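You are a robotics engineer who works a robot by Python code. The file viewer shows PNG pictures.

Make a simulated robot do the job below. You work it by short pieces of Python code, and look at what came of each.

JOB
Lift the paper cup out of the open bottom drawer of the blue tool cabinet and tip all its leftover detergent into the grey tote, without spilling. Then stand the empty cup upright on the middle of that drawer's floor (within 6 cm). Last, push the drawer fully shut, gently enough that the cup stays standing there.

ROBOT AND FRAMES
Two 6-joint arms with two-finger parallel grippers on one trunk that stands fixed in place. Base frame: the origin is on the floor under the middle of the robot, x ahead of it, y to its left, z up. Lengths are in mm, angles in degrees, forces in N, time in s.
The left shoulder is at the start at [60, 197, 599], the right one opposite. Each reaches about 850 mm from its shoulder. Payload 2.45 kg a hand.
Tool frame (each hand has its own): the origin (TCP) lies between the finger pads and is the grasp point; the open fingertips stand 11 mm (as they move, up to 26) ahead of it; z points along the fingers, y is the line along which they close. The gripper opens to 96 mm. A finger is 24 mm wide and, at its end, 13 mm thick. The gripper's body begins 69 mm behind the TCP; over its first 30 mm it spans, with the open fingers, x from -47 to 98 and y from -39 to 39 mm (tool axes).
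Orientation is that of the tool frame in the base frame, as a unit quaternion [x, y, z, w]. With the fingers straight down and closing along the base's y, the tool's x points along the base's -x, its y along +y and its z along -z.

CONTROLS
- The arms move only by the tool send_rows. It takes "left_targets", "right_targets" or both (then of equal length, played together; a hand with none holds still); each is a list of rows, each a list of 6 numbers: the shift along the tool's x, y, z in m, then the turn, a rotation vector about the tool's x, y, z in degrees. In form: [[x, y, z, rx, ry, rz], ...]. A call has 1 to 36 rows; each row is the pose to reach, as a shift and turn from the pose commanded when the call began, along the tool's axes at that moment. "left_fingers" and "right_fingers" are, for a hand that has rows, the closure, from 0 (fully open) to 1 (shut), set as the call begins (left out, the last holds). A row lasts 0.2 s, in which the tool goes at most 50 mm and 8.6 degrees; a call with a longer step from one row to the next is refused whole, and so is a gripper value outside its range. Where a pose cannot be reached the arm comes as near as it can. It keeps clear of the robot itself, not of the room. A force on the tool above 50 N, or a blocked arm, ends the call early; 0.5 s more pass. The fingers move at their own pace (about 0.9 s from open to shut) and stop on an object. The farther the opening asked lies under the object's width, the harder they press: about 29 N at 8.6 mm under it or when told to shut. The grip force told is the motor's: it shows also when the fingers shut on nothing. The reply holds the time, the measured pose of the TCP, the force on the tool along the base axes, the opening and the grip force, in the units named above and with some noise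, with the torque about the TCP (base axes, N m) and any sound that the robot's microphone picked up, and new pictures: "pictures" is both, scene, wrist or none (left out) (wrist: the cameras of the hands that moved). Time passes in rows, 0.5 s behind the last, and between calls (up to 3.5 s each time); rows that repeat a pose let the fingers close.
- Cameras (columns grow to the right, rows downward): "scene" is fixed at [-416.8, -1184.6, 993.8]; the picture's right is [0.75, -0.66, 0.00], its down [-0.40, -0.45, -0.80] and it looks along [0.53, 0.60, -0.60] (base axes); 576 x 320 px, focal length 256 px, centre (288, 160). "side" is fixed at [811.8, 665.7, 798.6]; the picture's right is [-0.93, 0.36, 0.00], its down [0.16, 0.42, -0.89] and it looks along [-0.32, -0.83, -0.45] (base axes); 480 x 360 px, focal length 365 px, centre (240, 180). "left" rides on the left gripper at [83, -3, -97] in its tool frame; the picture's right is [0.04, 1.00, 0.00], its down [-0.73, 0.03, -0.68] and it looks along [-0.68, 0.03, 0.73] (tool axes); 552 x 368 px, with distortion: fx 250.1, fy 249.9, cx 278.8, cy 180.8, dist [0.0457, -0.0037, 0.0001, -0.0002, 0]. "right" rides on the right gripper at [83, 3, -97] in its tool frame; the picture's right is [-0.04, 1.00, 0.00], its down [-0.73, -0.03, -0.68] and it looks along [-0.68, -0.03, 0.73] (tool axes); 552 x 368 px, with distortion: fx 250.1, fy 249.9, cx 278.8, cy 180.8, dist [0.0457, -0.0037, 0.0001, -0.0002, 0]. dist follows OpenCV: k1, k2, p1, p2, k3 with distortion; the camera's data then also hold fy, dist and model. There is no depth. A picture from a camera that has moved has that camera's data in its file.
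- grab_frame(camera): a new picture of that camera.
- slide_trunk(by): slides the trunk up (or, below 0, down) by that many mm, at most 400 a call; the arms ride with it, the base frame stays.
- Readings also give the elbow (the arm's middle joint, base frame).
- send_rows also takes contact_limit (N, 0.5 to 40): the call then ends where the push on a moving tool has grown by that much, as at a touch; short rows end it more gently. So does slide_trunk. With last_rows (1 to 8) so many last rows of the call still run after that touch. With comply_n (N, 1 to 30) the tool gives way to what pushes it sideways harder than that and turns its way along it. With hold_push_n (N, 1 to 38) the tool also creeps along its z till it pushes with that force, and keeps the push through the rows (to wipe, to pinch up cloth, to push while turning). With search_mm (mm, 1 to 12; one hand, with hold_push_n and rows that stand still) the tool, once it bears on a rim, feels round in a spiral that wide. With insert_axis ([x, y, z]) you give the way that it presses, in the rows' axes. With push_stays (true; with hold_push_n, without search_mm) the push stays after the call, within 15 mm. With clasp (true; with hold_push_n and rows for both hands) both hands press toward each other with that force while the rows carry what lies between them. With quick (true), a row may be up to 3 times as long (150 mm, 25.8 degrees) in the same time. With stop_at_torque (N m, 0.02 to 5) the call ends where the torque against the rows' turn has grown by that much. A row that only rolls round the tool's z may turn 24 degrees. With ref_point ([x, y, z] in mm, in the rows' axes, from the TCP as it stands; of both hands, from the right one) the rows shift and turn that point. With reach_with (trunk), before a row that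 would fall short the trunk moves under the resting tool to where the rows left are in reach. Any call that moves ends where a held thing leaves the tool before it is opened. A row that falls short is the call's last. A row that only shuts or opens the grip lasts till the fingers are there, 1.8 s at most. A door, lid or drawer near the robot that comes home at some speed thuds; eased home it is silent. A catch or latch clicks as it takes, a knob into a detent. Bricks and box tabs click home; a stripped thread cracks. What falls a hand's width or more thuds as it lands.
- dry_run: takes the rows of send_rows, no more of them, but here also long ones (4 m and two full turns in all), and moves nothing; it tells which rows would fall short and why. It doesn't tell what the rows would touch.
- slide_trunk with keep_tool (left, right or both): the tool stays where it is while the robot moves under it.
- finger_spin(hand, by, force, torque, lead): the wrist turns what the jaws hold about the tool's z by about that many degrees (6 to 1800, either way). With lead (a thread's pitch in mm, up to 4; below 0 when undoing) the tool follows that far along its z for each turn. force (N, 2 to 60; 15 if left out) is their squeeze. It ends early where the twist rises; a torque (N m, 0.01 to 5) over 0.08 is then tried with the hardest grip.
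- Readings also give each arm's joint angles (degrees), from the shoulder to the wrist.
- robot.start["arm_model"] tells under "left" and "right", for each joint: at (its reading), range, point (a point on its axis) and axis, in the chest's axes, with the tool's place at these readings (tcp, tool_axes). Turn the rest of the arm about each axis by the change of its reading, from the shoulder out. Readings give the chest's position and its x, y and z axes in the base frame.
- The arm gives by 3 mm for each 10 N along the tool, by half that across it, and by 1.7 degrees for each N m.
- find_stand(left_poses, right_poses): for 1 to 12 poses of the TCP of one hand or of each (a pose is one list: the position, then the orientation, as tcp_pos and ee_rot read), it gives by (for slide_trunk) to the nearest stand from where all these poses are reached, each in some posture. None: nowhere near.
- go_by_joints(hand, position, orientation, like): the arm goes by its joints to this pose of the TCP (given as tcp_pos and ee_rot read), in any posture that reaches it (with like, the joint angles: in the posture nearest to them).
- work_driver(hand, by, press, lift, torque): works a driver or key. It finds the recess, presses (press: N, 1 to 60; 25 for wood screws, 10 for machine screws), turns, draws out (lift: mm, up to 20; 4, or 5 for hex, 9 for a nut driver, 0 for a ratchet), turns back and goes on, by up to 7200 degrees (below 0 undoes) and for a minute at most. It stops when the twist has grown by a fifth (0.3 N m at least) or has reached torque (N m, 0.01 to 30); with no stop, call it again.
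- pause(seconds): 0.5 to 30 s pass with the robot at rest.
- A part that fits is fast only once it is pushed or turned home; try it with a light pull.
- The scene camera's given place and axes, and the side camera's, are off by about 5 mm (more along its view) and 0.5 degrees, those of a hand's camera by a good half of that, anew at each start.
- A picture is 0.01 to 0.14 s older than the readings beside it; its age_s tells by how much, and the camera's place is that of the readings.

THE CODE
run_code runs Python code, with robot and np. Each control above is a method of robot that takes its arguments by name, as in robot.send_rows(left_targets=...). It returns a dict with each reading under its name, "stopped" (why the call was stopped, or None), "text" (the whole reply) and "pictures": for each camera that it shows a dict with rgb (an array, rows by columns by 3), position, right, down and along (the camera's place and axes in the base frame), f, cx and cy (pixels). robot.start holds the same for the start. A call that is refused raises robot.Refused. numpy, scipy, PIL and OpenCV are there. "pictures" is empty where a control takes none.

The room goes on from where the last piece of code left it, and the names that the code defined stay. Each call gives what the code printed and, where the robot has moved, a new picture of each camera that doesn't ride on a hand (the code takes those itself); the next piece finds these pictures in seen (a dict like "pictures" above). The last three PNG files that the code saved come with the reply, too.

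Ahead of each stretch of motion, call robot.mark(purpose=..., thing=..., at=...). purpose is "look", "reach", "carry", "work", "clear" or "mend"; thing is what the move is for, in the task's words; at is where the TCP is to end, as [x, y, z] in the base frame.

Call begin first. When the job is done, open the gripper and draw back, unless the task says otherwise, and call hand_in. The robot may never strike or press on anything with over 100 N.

Request:
begin()

```text
The code runs in /workdir/runs/start0.
time_s: 0.0
left_tcp_pos: [534.1, 318.5, 667.4]
left_ee_rot: [0.001, 1.0, 0.0, 0.001]
left_wrist_force: [0.3, 0.3, 0.6]
left_torque: [0.01, -0.05, 0.0]
left_width: 96.0
left_gripper_force: 0.1
left_joint angles: [1.7, 28.0, 0.0, 61.9, -20.0, 89.5, -1.7]
left_elbow: [245.6, 298.7, 855.8]
right_tcp_pos: [323.7, -456.6, 686.3]
right_ee_rot: [0.0, 1.0, 0.0, 0.0]
right_wrist_force: [-0.6, -0.2, -0.4]
right_torque: [-0.03, 0.01, -0.03]
right_width: 96.1
right_gripper_force: 0.1
right_joint angles: [27.3, -3.8, 0.0, 92.1, -17.9, 82.6, -26.4]
right_elbow: [73.1, -318.3, 913.2]
trunk travel left (down, up): [-74.0, 516.0]
chest position: [0.6, 0.0, 597.2]
chest axes: [[1.0, -0.0002, -0.0005], [0.0002, 1.0, 0.0], [0.0005, 0.0, 1.0]]
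at 0 s; pictures: scene, side
```

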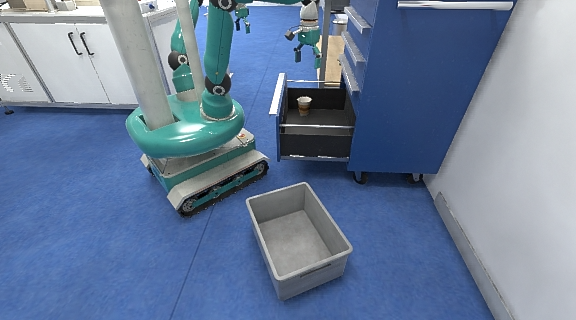

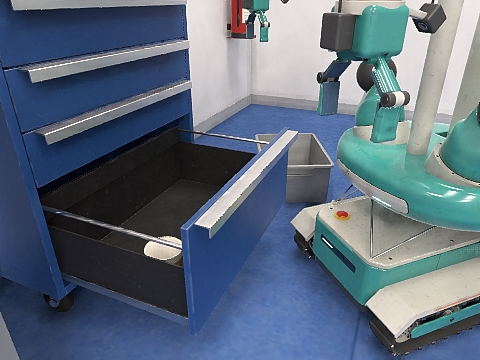

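```python
import numpy as np, cv2
from PIL import Image
print(robot.start.keys())
print(robot.start['text'])
print(robot.start['arm_model'])
P={}
for c in ['scene','side','left','right']:
    r=robot.grab_frame(camera=c)
    P[c]=r['pictures'][c]
    print(c,{k:v for k,v in P[c].items() if k!='rgb'})
def save(p,name,s=2,box=None):
    im=Image.fromarray(np.asarray(p['rgb']).astype(np.uint8))
    if box: im=im.crop(box)
    im.resize((int(im.width*s),int(im.height*s)),Image.BICUBIC).save(name)
save(P['scene'],'a.png',3)
save(P['left'],'b.png',2)
save(P['right'],'c.png',2)
```

```text
dict_keys(['stopped', 'text', 'time_s', 'left_tcp_pos', 'left_ee_rot', 'left_wrist_force', 'left_torque', 'left_width', 'left_gripper_force', 'left_joint angles', 'left_elbow', 'right_tcp_pos', 'right_ee_rot', 'right_wrist_force', 'right_torque', 'right_width', 'right_gripper_force', 'right_joint angles', 'right_elbow', 'trunk travel left (down, up)', 'chest position', 'chest axes', 'pictures', 'arm_model'])
time_s: 0.0
left_tcp_pos: [534.1, 318.5, 667.4]
left_ee_rot: [0.001, 1.0, 0.0, 0.001]
left_wrist_force: [0.3, 0.3, 0.6]
left_torque: [0.01, -0.05, 0.0]
left_width: 96.0
left_gripper_force: 0.1
left_joint angles: [1.7, 28.0, 0.0, 61.9, -20.0, 89.5, -1.7]
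left_elbow: [245.6, 298.7, 855.8]
right_tcp_pos: [323.7, -456.6, 686.3]
right_ee_rot: [0.0, 1.0, 0.0, 0.0]
right_wrist_force: [-0.6, -0.2, -0.4]
right_torque: [-0.03, 0.01, -0.03]
right_width: 96.1
right_gripper_force: 0.1
right_joint angles: [27.3, -3.8, 0.0, 92.1, -17.9, 82.6, -26.4]
right_elbow: [73.1, -318.3, 913.2]
trunk travel left (down, up): [-74.0, 516.0]
chest position: [0.6, 0.0, 597.2]
chest axes: [[1.0, -0.0002, -0.0005], [0.0002, 1.0, 0.0], [0.0005, 0.0, 1.0]]
{'left': {'at': [1.67, 27.95, 0.0, 61.86, -19.98, 89.47, -1.71], 'range': [[-129.0, 129.0], [-84.0, 118.0], [0.0, 0.0], [2.0, 147.0], [-164.0, 164.0], [-115.0, 115.0], [-172.0, 172.0]], 'point': [[59.8, 143.0, -147.0], [59.7, 197.2, 1.5], [106.7, 228.9, 84.4], [247.8, 298.1, 261.9], [338.9, 312.8, 294.7], [532.7, 318.4, 293.4], [532.9, 318.3, 223.4]], 'axis': [[-0.0005, 0.3429, 0.9394], [-0.029, 0.939, -0.3428], [0.0, 0.0, 0.0], [-0.029, 0.939, -0.3428], [-0.9996, -0.0285, 0.0064], [-0.0285, 0.9996, -0.0012], [-0.0029, 0.0011, 1.0]], 'slides': [False, False, False, False, False, False, False], 'tcp': [533.4, 318.1, 71.8], 'tool_axes': [[-1.0, 0.0014, -0.0029], [0.0014, 1.0, -0.0011], [0.0029, -0.0011, -1.0]]}, 'right': {'at': [27.28, -3.79, 0.0, 92.09, -17.9, 82.57, -26.36], 'range': [[-129.0, 129.0], [-84.0, 118.0], [0.0, 0.0], [2.0, 147.0], [-164.0, 164.0], [-115.0, 115.0], [-172.0, 172.0]], 'point': [[59.8, -143.0, -147.0], [59.7, -197.2, 1.5], [53.8, -228.7, 96.7], [71.4, -318.3, 315.5], [151.5, -370.2, 337.2], [323.8, -455.6, 312.2], [323.9, -455.6, 242.2]], 'axis': [[0.0005, 0.3429, -0.9394], [0.4581, 0.8349, 0.305], [0.0, 0.0, 0.0], [0.4581, 0.8349, 0.305], [0.8885, -0.4405, -0.1288], [0.4442, 0.8959, 0.0002], [0.0006, 0.0, -1.0]], 'slides': [False, False, False, False, False, False, False], 'tcp':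 [323.9, -455.6, 90.6], 'tool_axes': [[-1.0, 0.0003, -0.0006], [0.0003, 1.0, 0.0], [0.0006, 0.0, -1.0]]}}
scene {'position': array([ -416.8, -1184.6,   993.8]), 'right': array([ 0.7489, -0.6627,  0.    ]), 'down': array([-0.4002, -0.4522, -0.7971]), 'along': array([ 0.5282,  0.5969, -0.6039]), 'f': 256.0, 'cx': 288.0, 'cy': 160.0, 'age_s': 0.038}
side {'position': array([811.8, 665.7, 798.6]), 'right': array([-0.9328,  0.3603,  0.    ]), 'down': array([ 0.1626,  0.421 , -0.8924]), 'along': array([-0.3215, -0.8324, -0.4513]), 'f': 365.3, 'cx': 240.0, 'cy': 180.0, 'age_s': 0.017}
left {'position': array([451.1, 315.6, 765.2]), 'right': array([-0.0389,  0.9993, -0.0033]), 'down': array([0.7305, 0.0307, 0.6823]), 'along': array([ 0.6818,  0.0242, -0.7312]), 'f': 250.1, 'cx': 278.8, 'cy': 180.8, 'fy': 249.9, 'dist': array([ 0.0457, -0.0037,  0.0001, -0.0002,  0.    ]), 'model': 'radial', 'age_s': 0.019}
right {'position': array([ 240.4, -451.2,  783.6]), 'right': array([ 4.090e-02,  9.992e-01, -3.000e-04]), 'down': array([ 0.7339, -0.0298,  0.6786]), 'along': array([ 0.678 , -0.028 , -0.7345]), 'f': 250.1, 'cx': 278.8, 'cy': 180.8, 'fy': 249.9, 'dist': array([ 0.0457, -0.0037,  0.0001, -0.0002,  0.    ]), 'model': 'radial', 'age_s': 0.015}
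at 0 s; pictures: a.png, b.png, c.png
```

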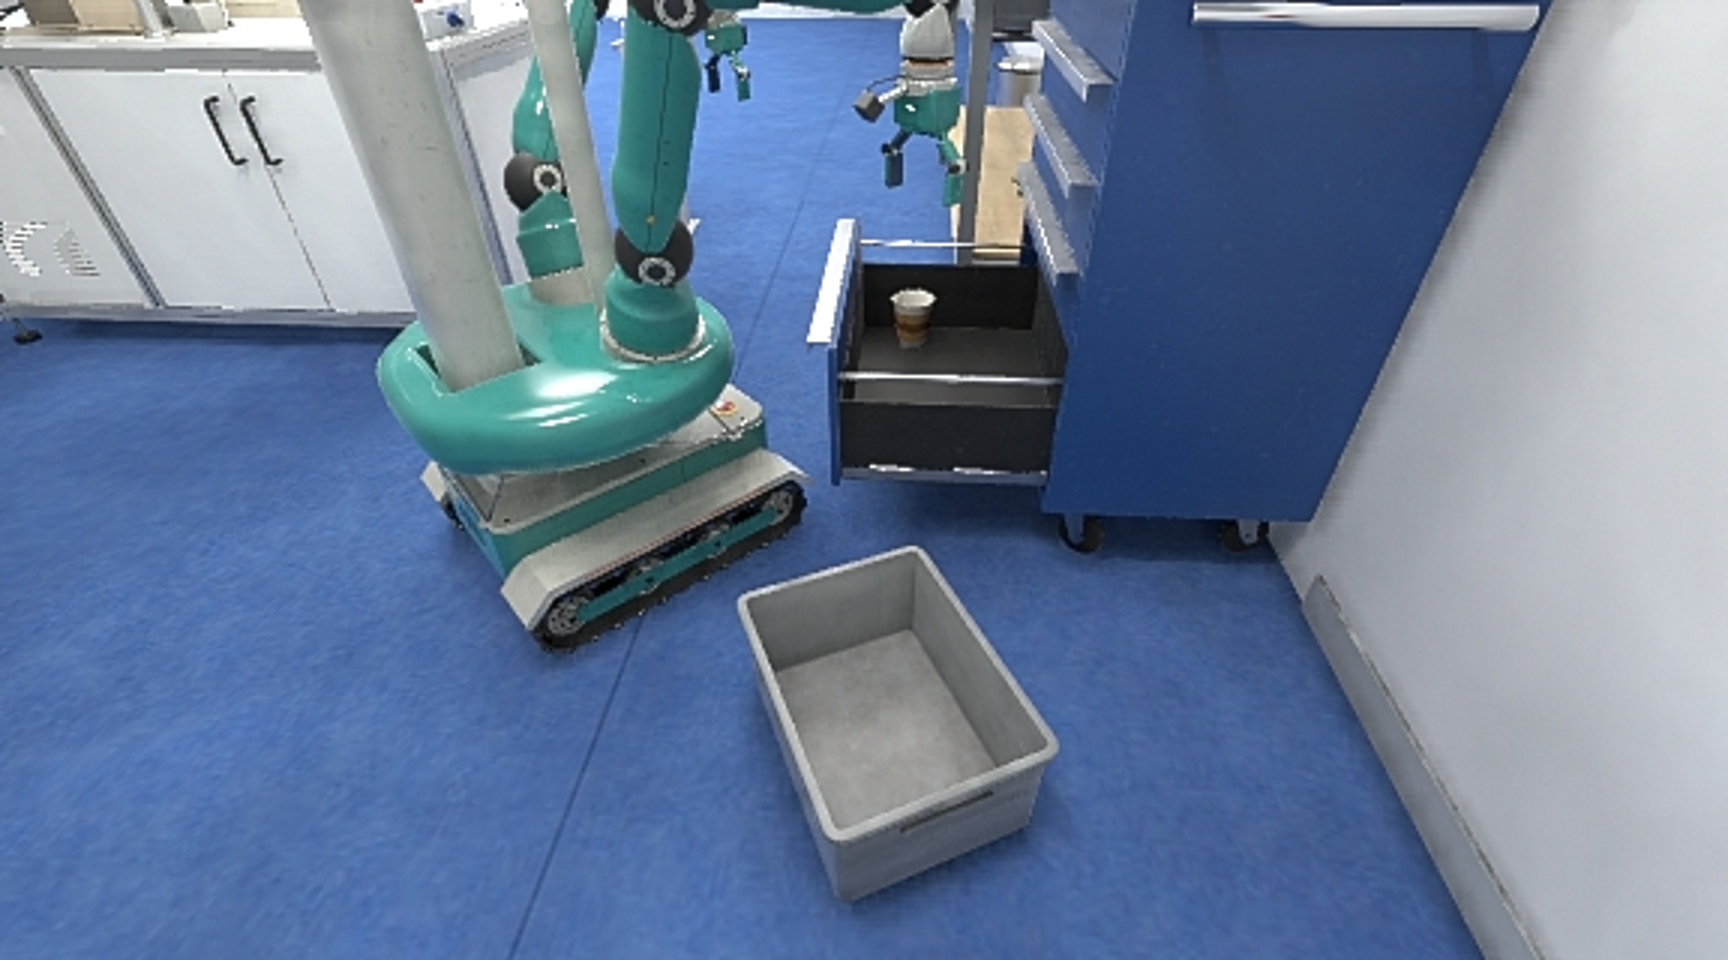

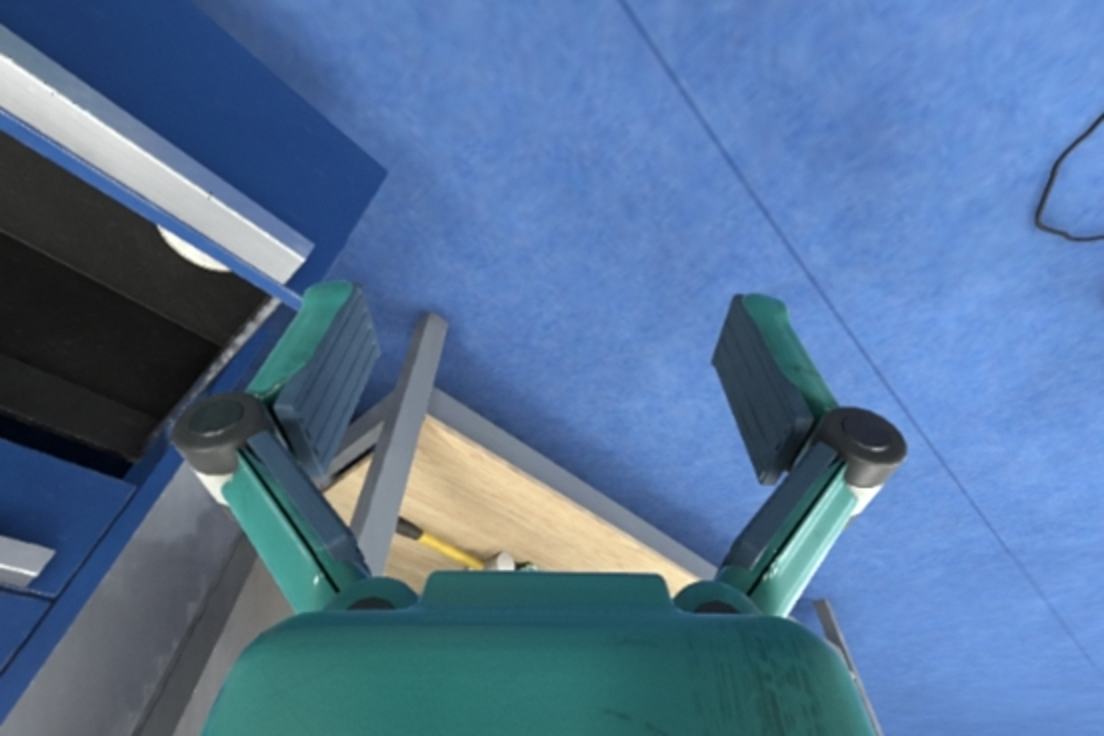

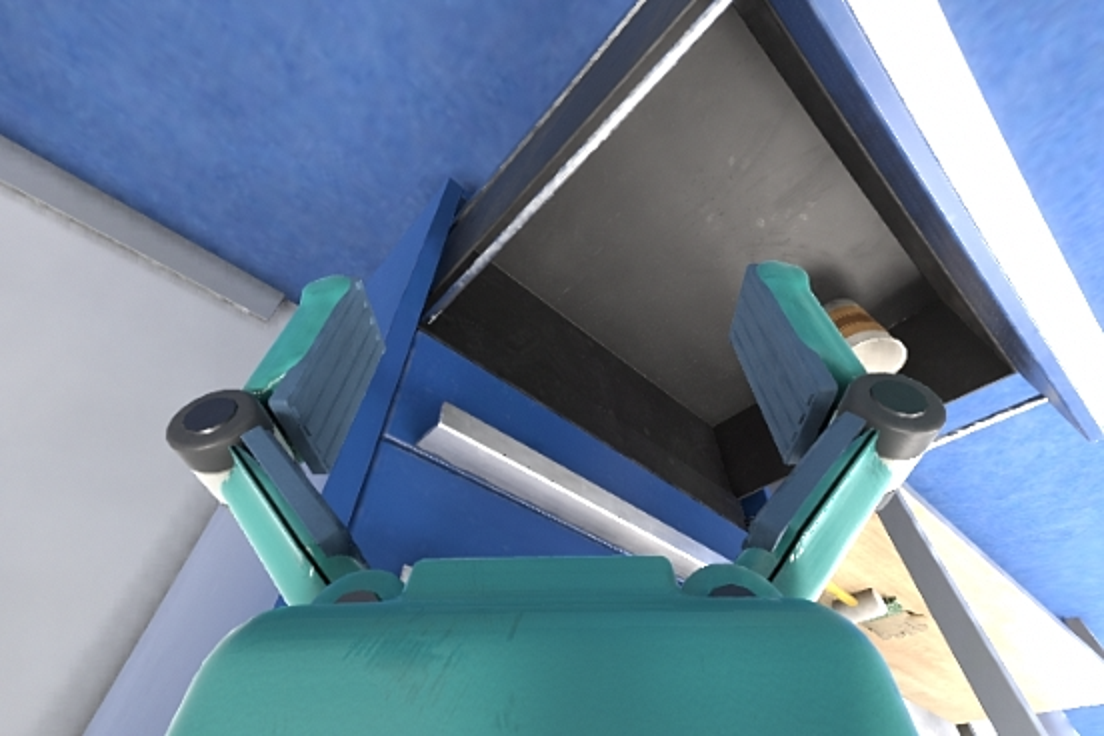

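```python
save(P['side'],'a.png',3)
save(P['scene'],'b.png',9,(255,55,385,190))
save(P['side'],'c.png',8,(110,190,250,350))
```

```text
at 0 s; pictures: a.png, b.png, c.png
```

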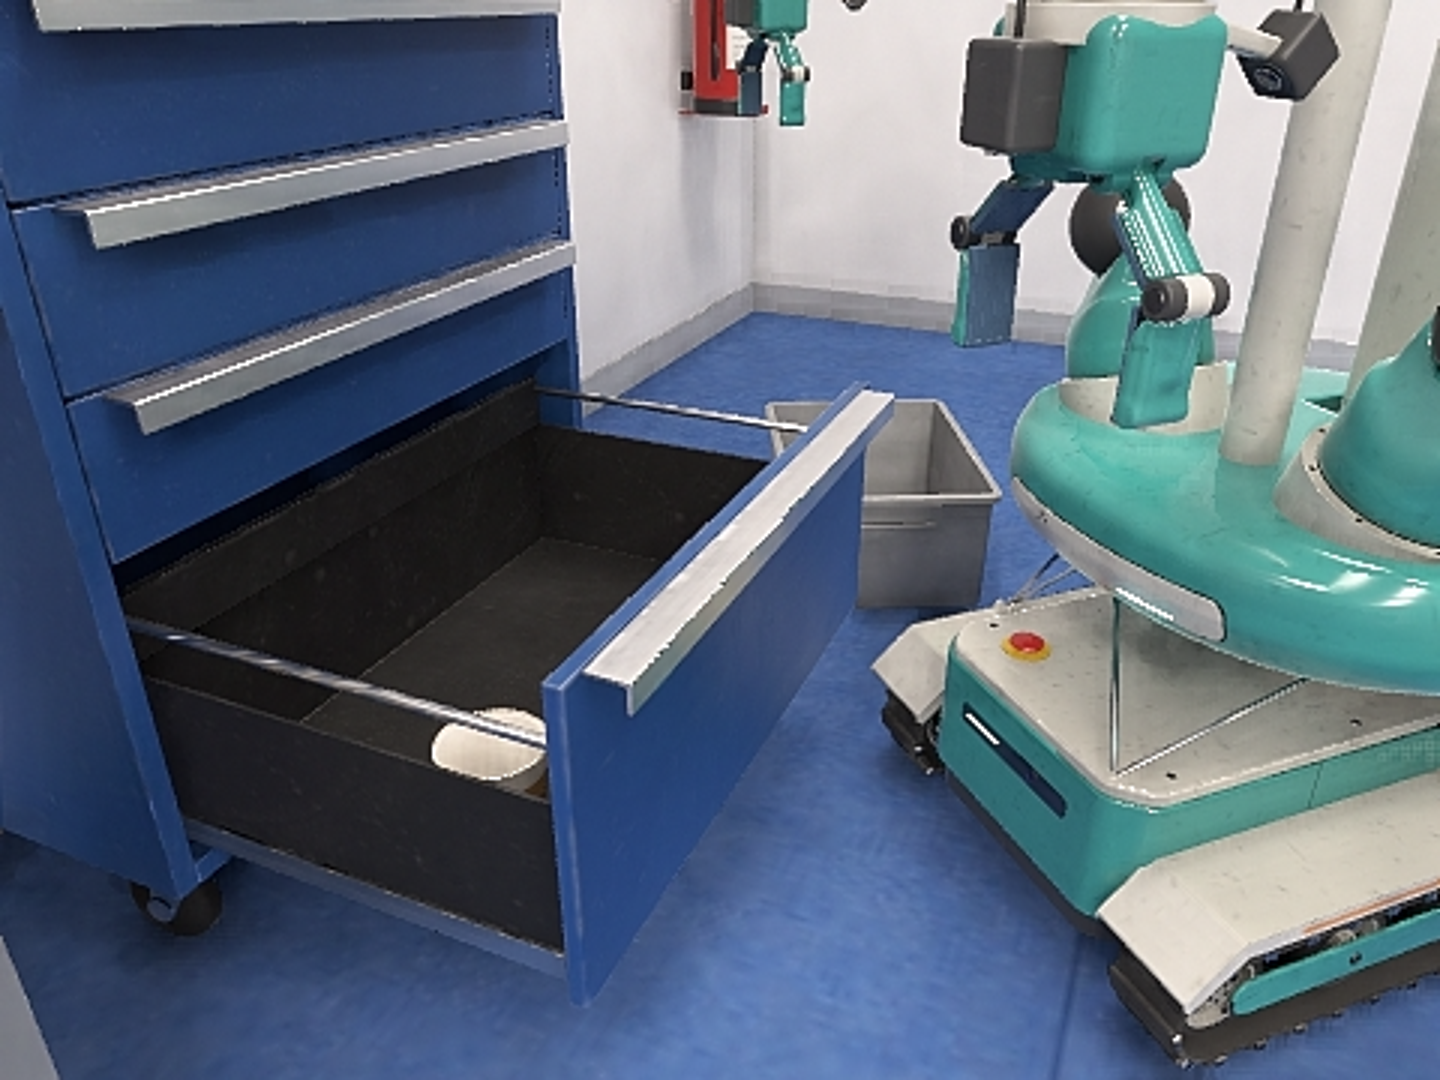

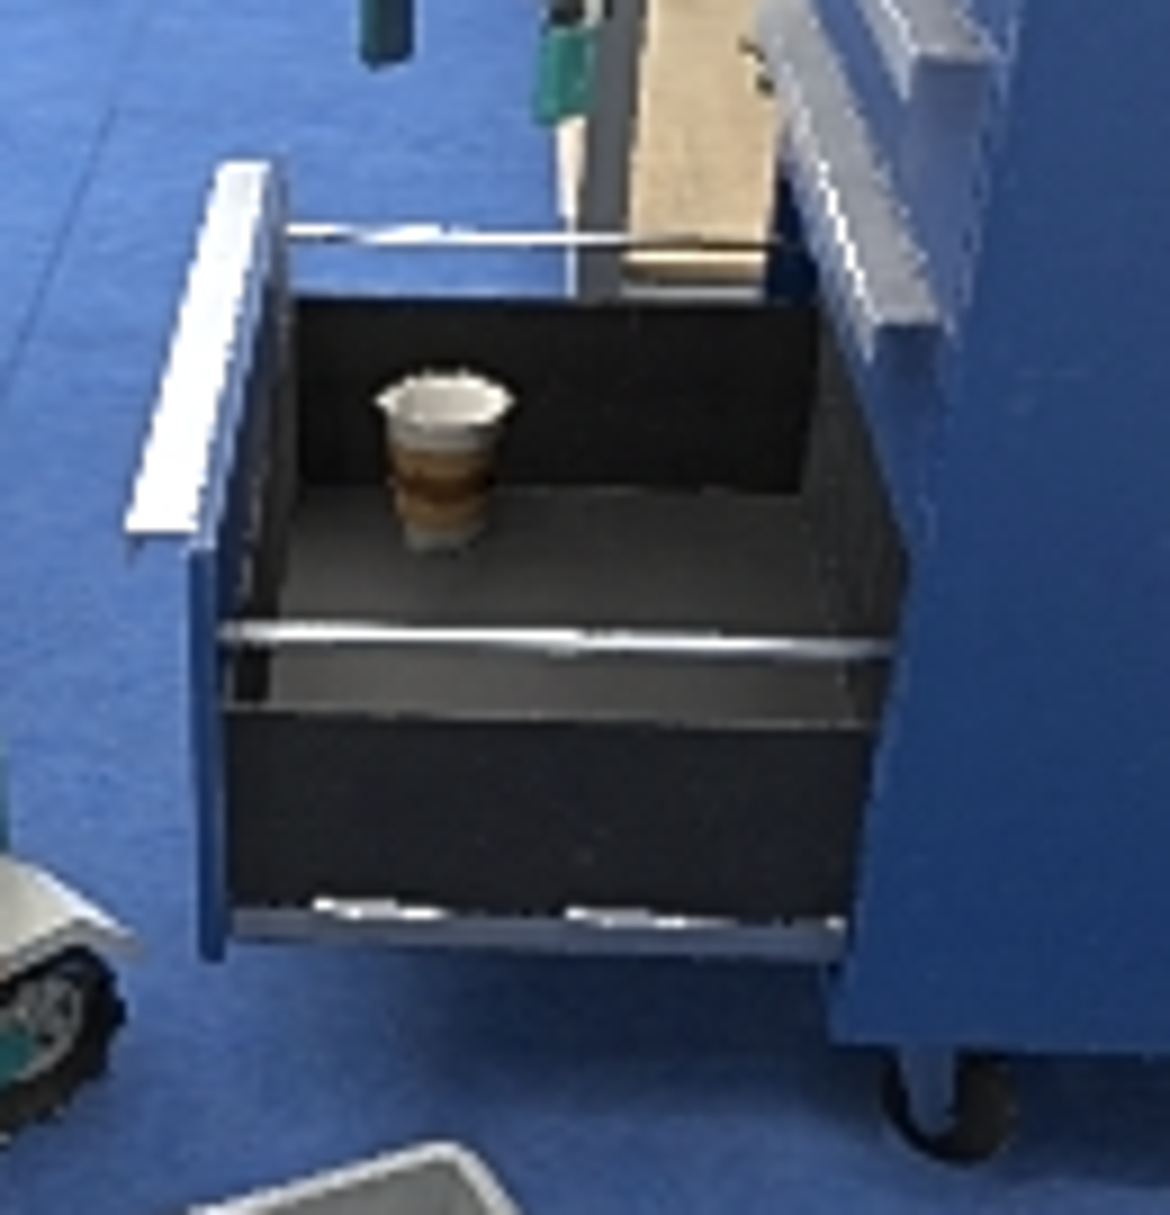

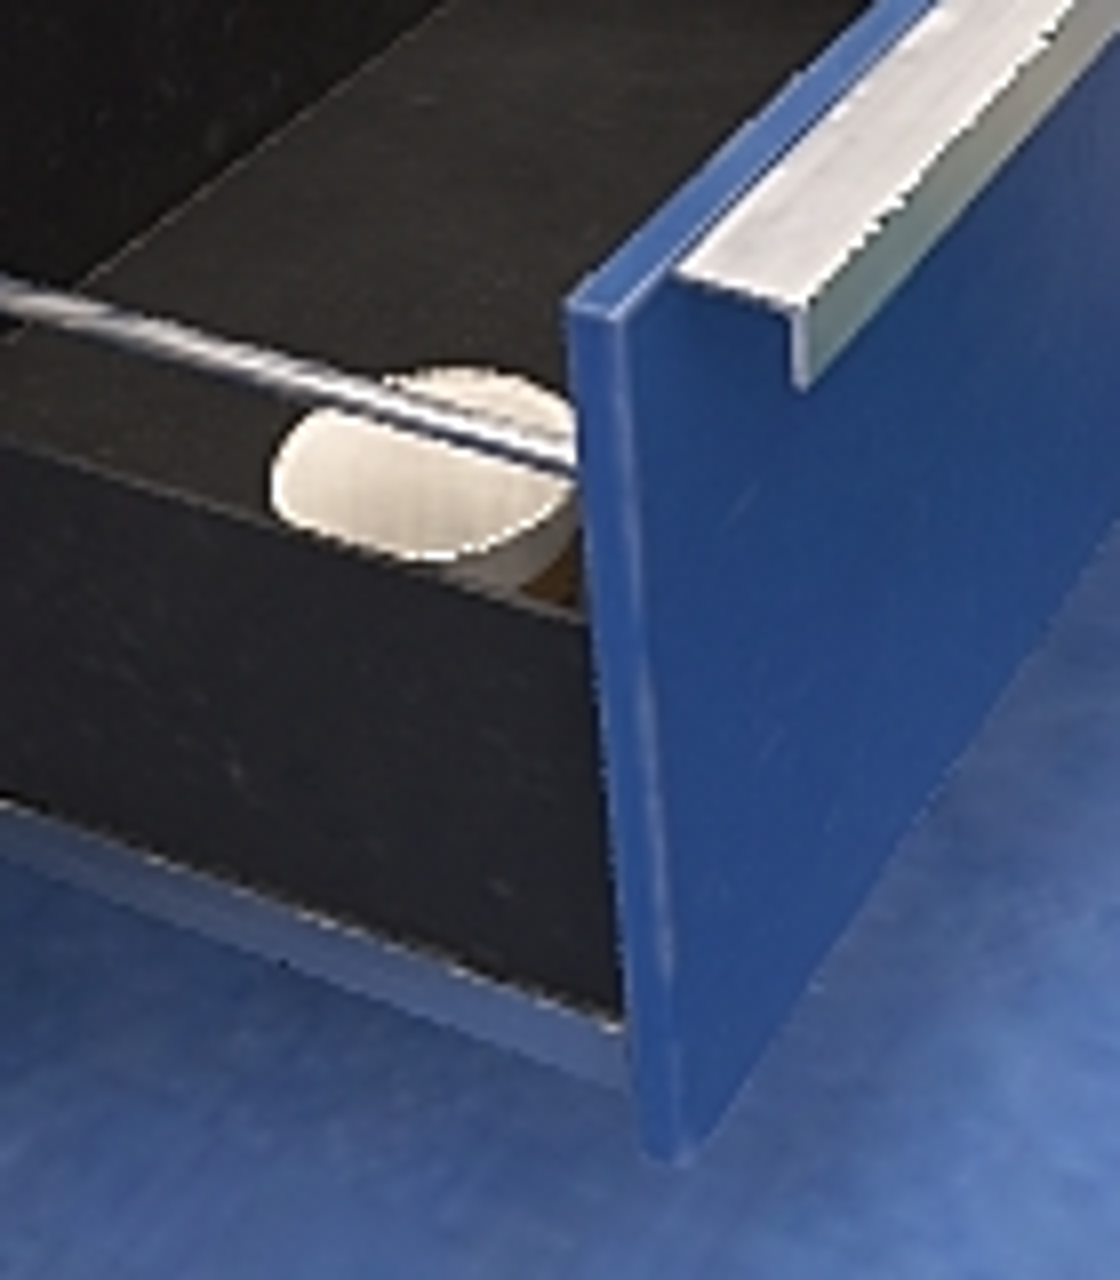

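```python
np.set_printoptions(precision=1,suppress=True,linewidth=150)
def ray(p,u,v):
    x=(u-p['cx'])/p['f']; y=(v-p['cy'])/p.get('fy',p['f'])
    if 'dist' in p:
        K=np.array([[p['f'],0,p['cx']],[0,p['fy'],p['cy']],[0,0,1]])
        x,y=cv2.undistortPoints(np.array([[[u,v]]],float),K,np.array(p['dist'],float))[0,0]
    d=np.array(p['along'])+x*np.array(p['right'])+y*np.array(p['down'])
    return np.array(p['position'],float),d/np.linalg.norm(d)
def proj(p,X):
    X=np.atleast_2d(np.array(X,float))-p['position']
    z=X@p['along']; x=X@p['right']/z; y=X@p['down']/z
    if 'dist' in p:
        k1,k2,p1,p2,k3=p['dist']; r2=x*x+y*y; g=1+k1*r2+k2*r2*r2
        x,y=x*g+2*p1*x*y+p2*(r2+2*x*x),y*g+p1*(r2+2*y*y)+2*p2*x*y
    return np.stack([p['cx']+p['f']*x,p['cy']+p.get('fy',p['f'])*y],1)
def tri(*obs):
    A=np.zeros((3,3));b=np.zeros(3);R=[]
    for p,u,v in obs:
        o,d=ray(p,u,v);M=np.eye(3)-np.outer(d,d);A+=M;b+=M@o;R.append((o,M))
    X=np.linalg.solve(A,b)
    return X,[round(float(np.linalg.norm(M@(X-o))),1) for o,M in R]
def onz(p,u,v,z):
    o,d=ray(p,u,v); return o+d*(z-o[2])/d[2]
S,D,L,Rr=P['scene'],P['side'],P['left'],P['right']
sc=lambda x,y:(S,255+x/9,55+y/9)
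s3=lambda x,y:(S,x/3,y/3)
d3=lambda x,y:(D,x/3,y/3)
dc=lambda x,y:(D,110+x/8,190+y/8)
l2=lambda x,y:(L,x/2,y/2)
r2=lambda x,y:(Rr,x/2,y/2)
print('cup rim',tri(sc(446,400),dc(432,462)))
print('handle left outer top',tri(sc(220,162),dc(805,305),l2(303,258)))
print('handle left inner top',tri(sc(268,162),dc(678,272),l2(284,284)))
print('handle right outer top',tri(sc(127,530),d3(893,396)))
print('front top right',tri(sc(195,548),d3(866,384)))
print('front bottom left',tri(dc(685,1165),l2(387,173)))
print('front top left',tri(dc(618,318),sc(272,155)))
print('floor back right',tri(d3(541,537),r2(492,262)))
print('floor back left',tri(sc(802,492),r2(714,427)))
print('floor front left',tri(sc(298,485),r2(945,300)))
print('rail right back',tri(d3(535,390),r2(430,320)))
print('rail left front',tri(sc(285,232),r2(1046,400)))
print('tote far-left',tri(s3(740,600),d3(1000,497)))
print('tote',tri(s3(832,842),d3(940,400)))
print('tote',tri(s3(1058,748),d3(767,403)))
for q in [(848,903),(1030,825)]: print(onz(*s3(*q),0))
print(onz(*d3(978,607),0))
```

```text
cup rim (array([733.7, -44.2, 275.9]), [6.4, 6.4])
handle left outer top (array([665.9, 129.2, 425.8]), [4.0, 5.7, 2.3])
handle left inner top (array([690.6, 105.9, 425.9]), [5.3, 6.5, 1.4])
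handle right outer top (array([ 259. , -277.7,  420.4]), [3.2, 3.2])
front top right (array([ 269.6, -320.2,  421.8]), [4.8, 4.8])
front bottom left (array([707.6, 120.2, 155.8]), [6.4, 6.4])
front top left (array([707.3, 120.1, 424.4]), [4.8, 4.8])
floor back right (array([ 588.2, -550.4,  193.6]), [9.1, 9.1])
floor back left (array([1000.7, -185.4,  165.6]), [6.0, 6.0])
floor front left (array([713.8,  98.9, 165.1]), [4.7, 4.7])
rail right back (array([ 564.2, -600.4,  360.8]), [0.6, 0.6])
rail left front (array([691.8,  81.8, 382.8]), [0.1, 0.1])
tote far-left (array([ -32.5, -470. ,  174.9]), [4.2, 4.2])
tote (array([-162.6, -839.1,  176. ]), [3.9, 3.9])
tote (array([ 114.4, -931.5,  176.8]), [3.9, 3.9])
[-138.4 -840.     0. ]
[ 110.4 -925.8    0. ]
[ -26.7 -473.9    0. ]
at 0 s; pictures: none, as the robot has not moved
```

```python
def avg(c,n=8):
    fs=[robot.grab_frame(camera=c)['pictures'][c] for _ in range(n)]
    p=dict(fs[-1]); p['rgb']=np.mean([np.asarray(f['rgb'],float) for f in fs],0)
    for k in ['position','right','down','along']: p[k]=np.mean([f[k] for f in fs],0)
    return p
A0={c:avg(c) for c in ['scene','side','left','right']}
def gam(p,g=0.55):
    q=dict(p); q['rgb']=255*(np.asarray(p['rgb'],float)/255)**g; return q
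save(gam(A0['side'],.7),'a.png',8,(305,0,455,150))
save(gam(A0['right']),'b.png',4,(190,0,552,300))
save(gam(A0['side']),'c.png',4.5,(0,90,310,345))
for c in A0: print(c,A0[c]['position'])
```

```text
scene [ -416.8 -1184.6   993.8]
side [811.8 665.7 798.6]
left [451.1 315.6 765.2]
right [ 240.4 -451.2  783.6]
at 0 s; pictures: a.png, b.png, c.png
```

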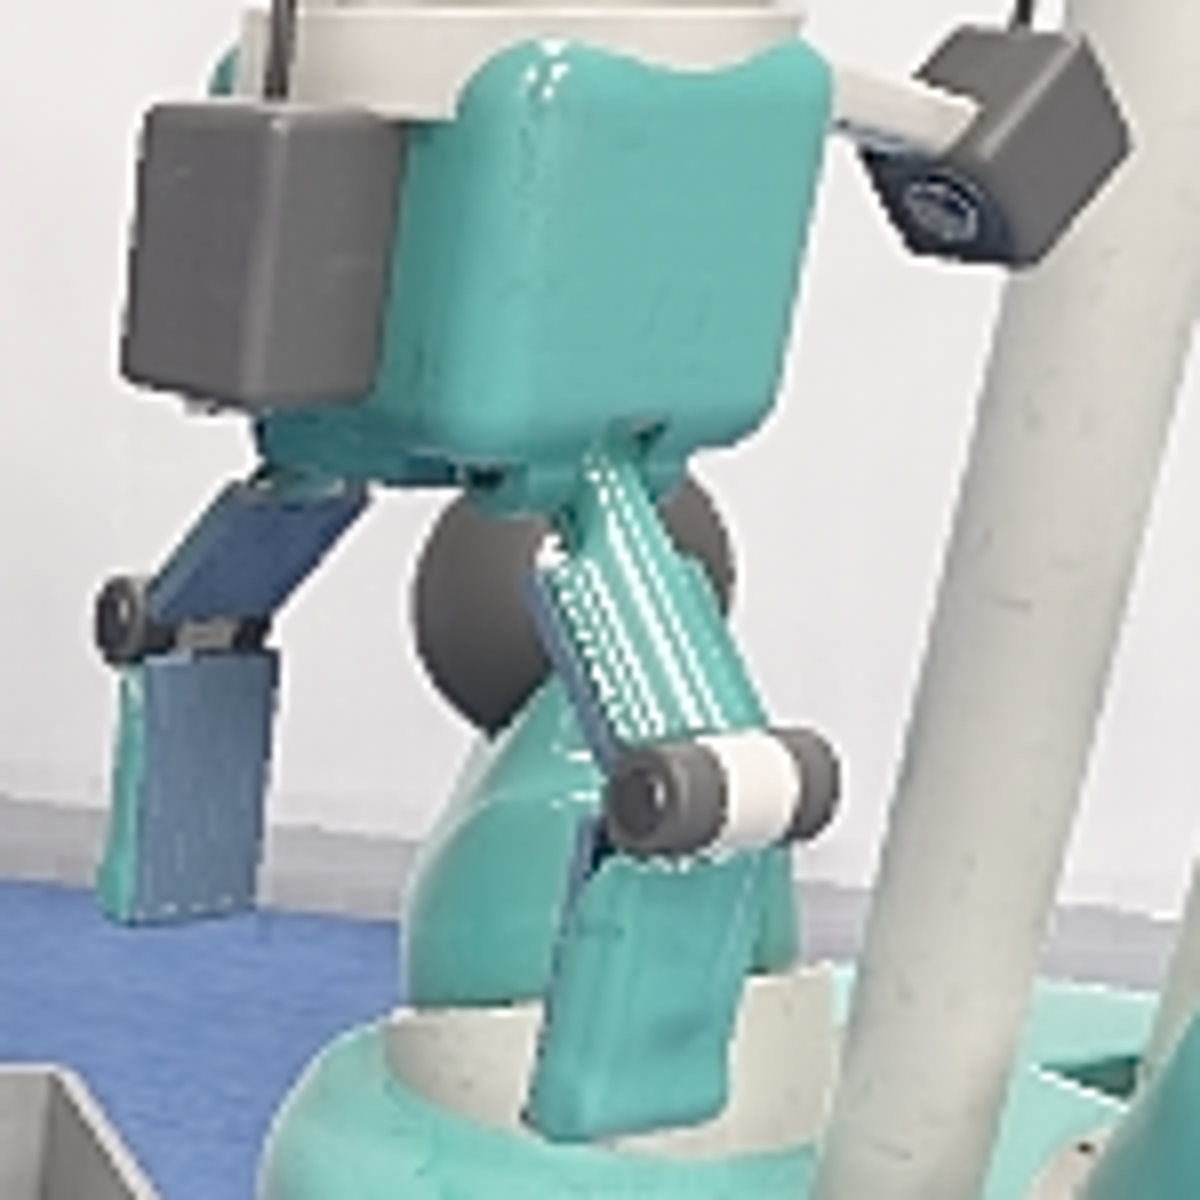

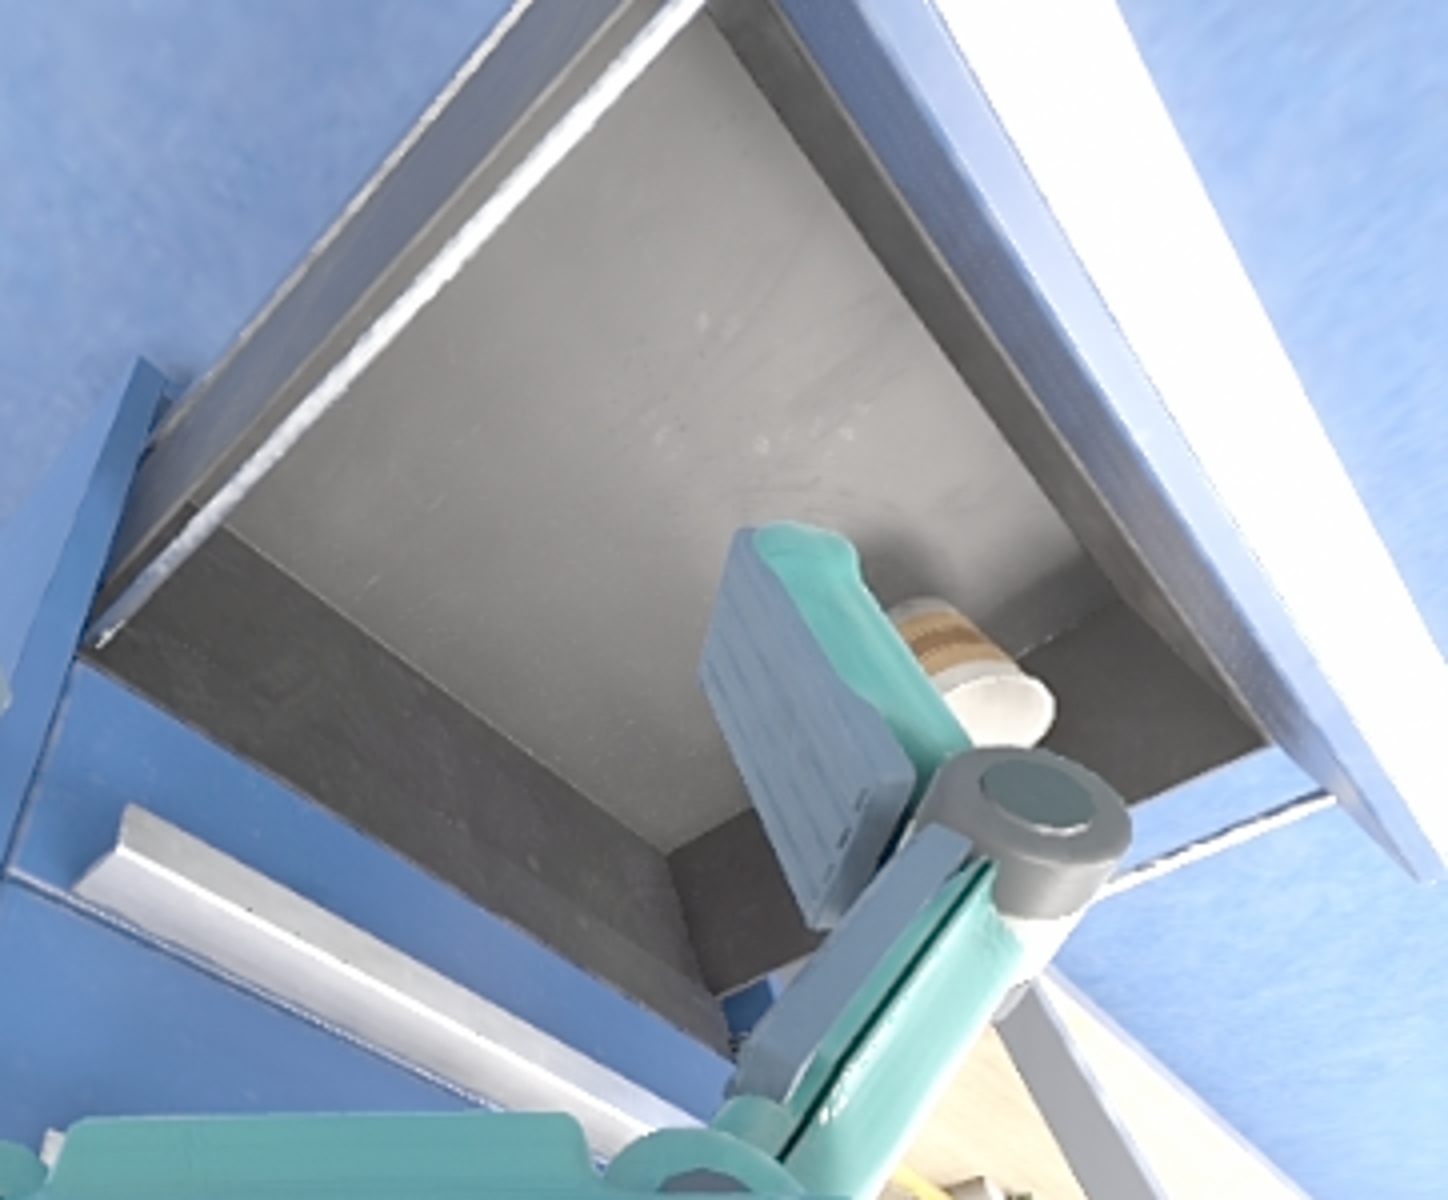

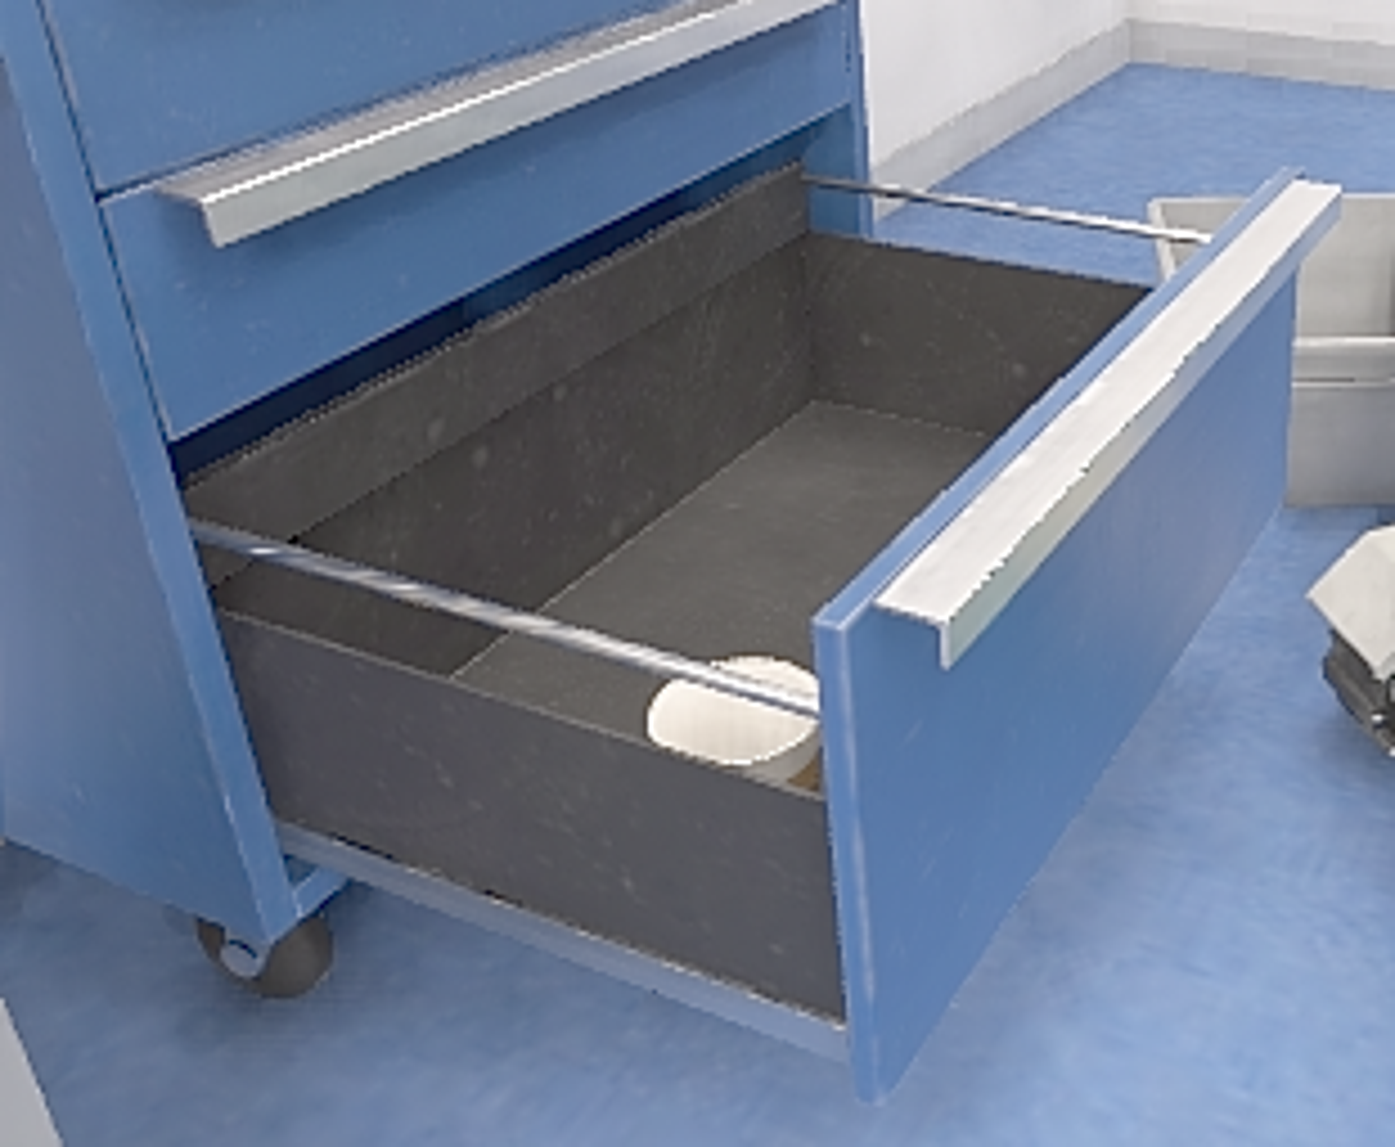

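```python
from scipy.optimize import least_squares
from scipy.spatial.transform import Rotation as Rot, Slerp
def W(u,v,z,yaw=None):
    a=np.radians(YAW if yaw is None else yaw)
    return np.array([u*np.cos(a)-v*np.sin(a),u*np.sin(a)+v*np.cos(a),z])
def UV(X):
    a=np.radians(YAW); X=np.array(X,float)
    return np.stack([X[...,0]*np.cos(a)+X[...,1]*np.sin(a),-X[...,0]*np.sin(a)+X[...,1]*np.cos(a),X[...,2]],-1)
names=dict(yaw=-45,uf=415,ufi=430,vl=585,vr=-35,zt=423,zb=155,uh=380,vhl=562,vhr=-13,zh=422,u0=435,u1=820,v0=0,v1=555,zf=175,zw=310,zr=370,uc=550,vc=487,zc=280,ucab=800,z2=428,z2t=560)
K=list(names)
r4=lambda x,y:('right',190+x/4,y/4)
d45=lambda x,y:('side',x/4.5,90+y/4.5)
s9=lambda x,y:('scene',255+x/9,55+y/9)
ll=lambda x,y:('left',x/2,y/2)
OBS=[(('uf','vl','zt'),[d45(840,627),r4(1425,881)]),
(('ufi','vl','zt'),[d45(813,620)]),
(('uf','vr','zt'),[d45(1299,171),s9(193,548)]),
(('ufi','vr','zt'),[d45(1285,169),s9(216,548)]),
(('uf','vl','zb'),[d45(880,1105),ll(387,173)]),
(('uf','vr','zb'),[s9(200,960),d45(1285,505)]),
(('uh','vhl','zh'),[d45(948,620),s9(220,162),ll(303,258)]),
(('uf','vhl','zh'),[d45(875,603),s9(268,162),ll(284,284)]),
(('uh','vhr','zh'),[d45(1340,186),s9(127,530)]),
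(('uf','vhr','zh'),[d45(1296,182),s9(196,531)]),
(('u1','v0','zf'),[d45(813,400)]),
(('u1','v1','zf'),[r4(667,855),s9(802,492)]),
(('u0','v1','zf'),[r4(1118,598),s9(298,485)]),
(('u1','v0','zw'),[d45(806,232),r4(190,500)]),
(('u1','v1','zw'),[r4(716,997),s9(820,303)]),
(('u0','v1','zw'),[r4(1268,746),s9(297,297)]),
(('uc','vc','zc'),[d45(738,711),s9(446,400)]),
(('ucab','vl','z2'),[d45(172,440),ll(136,486)]),
(('ucab','vr','z2'),[d45(850,103),r4(80,657)]),
(('ucab','vl','z2t'),[d45(106,206),ll(52,597)]),
(('ucab','vr','z2t'),[r4(8,872)]),
]
CN=['scene','side','left','right']
def adj(p,d):
    q=dict(p);R=Rot.from_rotvec(np.radians(d[3:])).as_matrix()
    q['position']=p['position']+d[:3]
    for k in ['right','down','along']: q[k]=R@p[k]
    return q
def res(x,show=False):
    m=dict(zip(K,x));C={c:adj(A0[c],x[len(K)+6*i:len(K)+6*i+6]) for i,c in enumerate(CN)}
    r=[]
    for key,ob in OBS:
        X=W(m[key[0]],m[key[1]],m[key[2]],m['yaw'])
        for c,u,v in ob:
            e=proj(C[c],X)[0]-[u,v]; r+=list(e/0.6)
            if show: print(key,c,e)
    for i,c in enumerate(CN):
        d=x[len(K)+6*i:len(K)+6*i+6]; s=1 if i<2 else .6
        r+=list(d[:3]/(4*s))+list(d[3:]/(.35*s))
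    return np.array(r)
sol=least_squares(res,np.r_[[names[k] for k in K],np.zeros(24)],loss='soft_l1')
res(sol.x,True)
M=dict(zip(K,sol.x));YAW=M['yaw'];print({k:round(float(v),1) for k,v in M.items()})
CA={c:sol.x[len(K)+6*i:len(K)+6*i+6] for i,c in enumerate(CN)};print(CA)
C0={c:adj(A0[c],CA[c]) for c in CN}
print('cup',W(M['uc'],M['vc'],M['zc']))
for q in [(648,722),(748,657),(722,765),(820,718)]: print(UV(onz(C0['side'],*d45(*q)[1:],M['zc'])))
# finger pad in tool frame
tcp=np.array(robot.start['right_tcp_pos']);Rt=Rot.from_quat(robot.start['right_ee_rot']).as_matrix()
for nm,q,ax,val in [('tip +x',(735,530),1,48),('tip -x',(698,675),1,48),('top +x',(885,780),1,48),('top -x',(810,925),1,48),('knuckle',(1038,795),0,15),('link a',(928,825),0,11),('link b',(745,1095),0,11)]:
    o,d=ray(A0['right'],*r4(*q)[1:]);o=Rt.T@(o-tcp);d=Rt.T@d
    print(nm,o+d*(val-o[ax])/d[ax])
```

```text
('uf', 'vl', 'zt') side [0.1 0.4]
('uf', 'vl', 'zt') right [ 0.4 -0. ]
('ufi', 'vl', 'zt') side [-0.2  0.2]
('uf', 'vr', 'zt') side [ 1.  -0.2]
('uf', 'vr', 'zt') scene [-0.4  0. ]
('ufi', 'vr', 'zt') side [ 0.1 -0.3]
('ufi', 'vr', 'zt') scene [-0.1  0.1]
('uf', 'vl', 'zb') side [-0.1 -0. ]
('uf', 'vl', 'zb') left [ 1.2 -0.4]
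('uf', 'vr', 'zb') scene [ 0.4 -0.1]
('uf', 'vr', 'zb') side [-0.4 -0.4]
('uh', 'vhl', 'zh') side [-0.1  0.1]
('uh', 'vhl', 'zh') scene [1.5 0.8]
('uh', 'vhl', 'zh') left [0.4 0.3]
('uf', 'vhl', 'zh') side [-0.5 -0.5]
('uf', 'vhl', 'zh') scene [1.4 0.9]
('uf', 'vhl', 'zh') left [-1.3  0. ]
('uh', 'vhr', 'zh') side [0.7 0.6]
('uh', 'vhr', 'zh') scene [0.2 0.1]
('uf', 'vhr', 'zh') side [-0.4 -0. ]
('uf', 'vhr', 'zh') scene [-0.2  0.2]
('u1', 'v0', 'zf') side [0.9 0.7]
('u1', 'v1', 'zf') right [ 0.5 -2.2]
('u1', 'v1', 'zf') scene [-2.6 -0.1]
('u0', 'v1', 'zf') right [0.8 0.2]
('u0', 'v1', 'zf') scene [-0.2 -1.1]
('u1', 'v0', 'zw') side [-0.7 -0. ]
('u1', 'v0', 'zw') right [-1.3 31.7]
('u1', 'v1', 'zw') right [-0.6 -1.2]
('u1', 'v1', 'zw') scene [-1.7  0. ]
('u0', 'v1', 'zw') right [-0.4  0.1]
('u0', 'v1', 'zw') scene [-0.1 -0.8]
('uc', 'vc', 'zc') side [0.1 0.1]
('uc', 'vc', 'zc') scene [ 0.3 -0.2]
('ucab', 'vl', 'z2') side [0.5 0.3]
('ucab', 'vl', 'z2') left [-0.2 -0.3]
('ucab', 'vr', 'z2') side [-0.4  0.1]
('ucab', 'vr', 'z2') right [-0.4  0.7]
('ucab', 'vl', 'z2t') side [-0.1 -1.1]
('ucab', 'vl', 'z2t') left [ 0. -0.]
('ucab', 'vr', 'z2t') right [ 0.3 -0.4]
{'yaw': -45.5, 'uf': 412.0, 'ufi': 425.4, 'vl': 587.4, 'vr': -37.1, 'zt': 421.3, 'zb': 147.6, 'uh': 376.8, 'vhl': 562.2, 'vhr': -15.7, 'zh': 419.4, 'u0': 424.1, 'u1': 802.9, 'v0': 19.8, 'v1': 548.4, 'zf': 182.2, 'zw': 334.5, 'zr': 412.6, 'uc': 542.6, 'vc': 494.3, 'zc': 274.8, 'ucab': 788.6, 'z2': 425.7, 'z2t': 548.6}
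{'scene': array([ 0.2,  2. , -2.7, -0. ,  0.1,  0.3]), 'side': array([ 5.4,  0.6,  1.3, -0.1, -0.1, -0.2]), 'left': array([-2. ,  0.1, -0.3,  0.3,  0.3, -0.3]), 'right': array([ 0.3, -1. ,  0.6, -0.1,  0.2,  0.6])}
cup [732.8 -40.5 274.8]
[579.8 520.7 274.8]
[565.5 452.2 274.8]
[525.  533.7 274.8]
[500.9 482.  274.8]
tip +x [16.8 48.   6.7]
tip -x [-5.8 48.   6.8]
top +x [ 19.3  48.  -37.1]
top -x [ -3.1  48.  -35.9]
knuckle [ 15.   63.  -35.3]
link a [ 11.   55.1 -35.1]
link b [ 11.   31.3 -60.9]
at 0 s; pictures: none, as the robot has not moved
```

```python
save(gam(A0['right'],.8),'a.png',6,(75,120,235,310))
save(gam(A0['right'],.8),'b.png',6,(320,120,480,310))
save(gam(A0['scene'],.6),'c.png',20,(280,85,330,125))
```

```text
at 0 s; pictures: a.png, b.png, c.png
```

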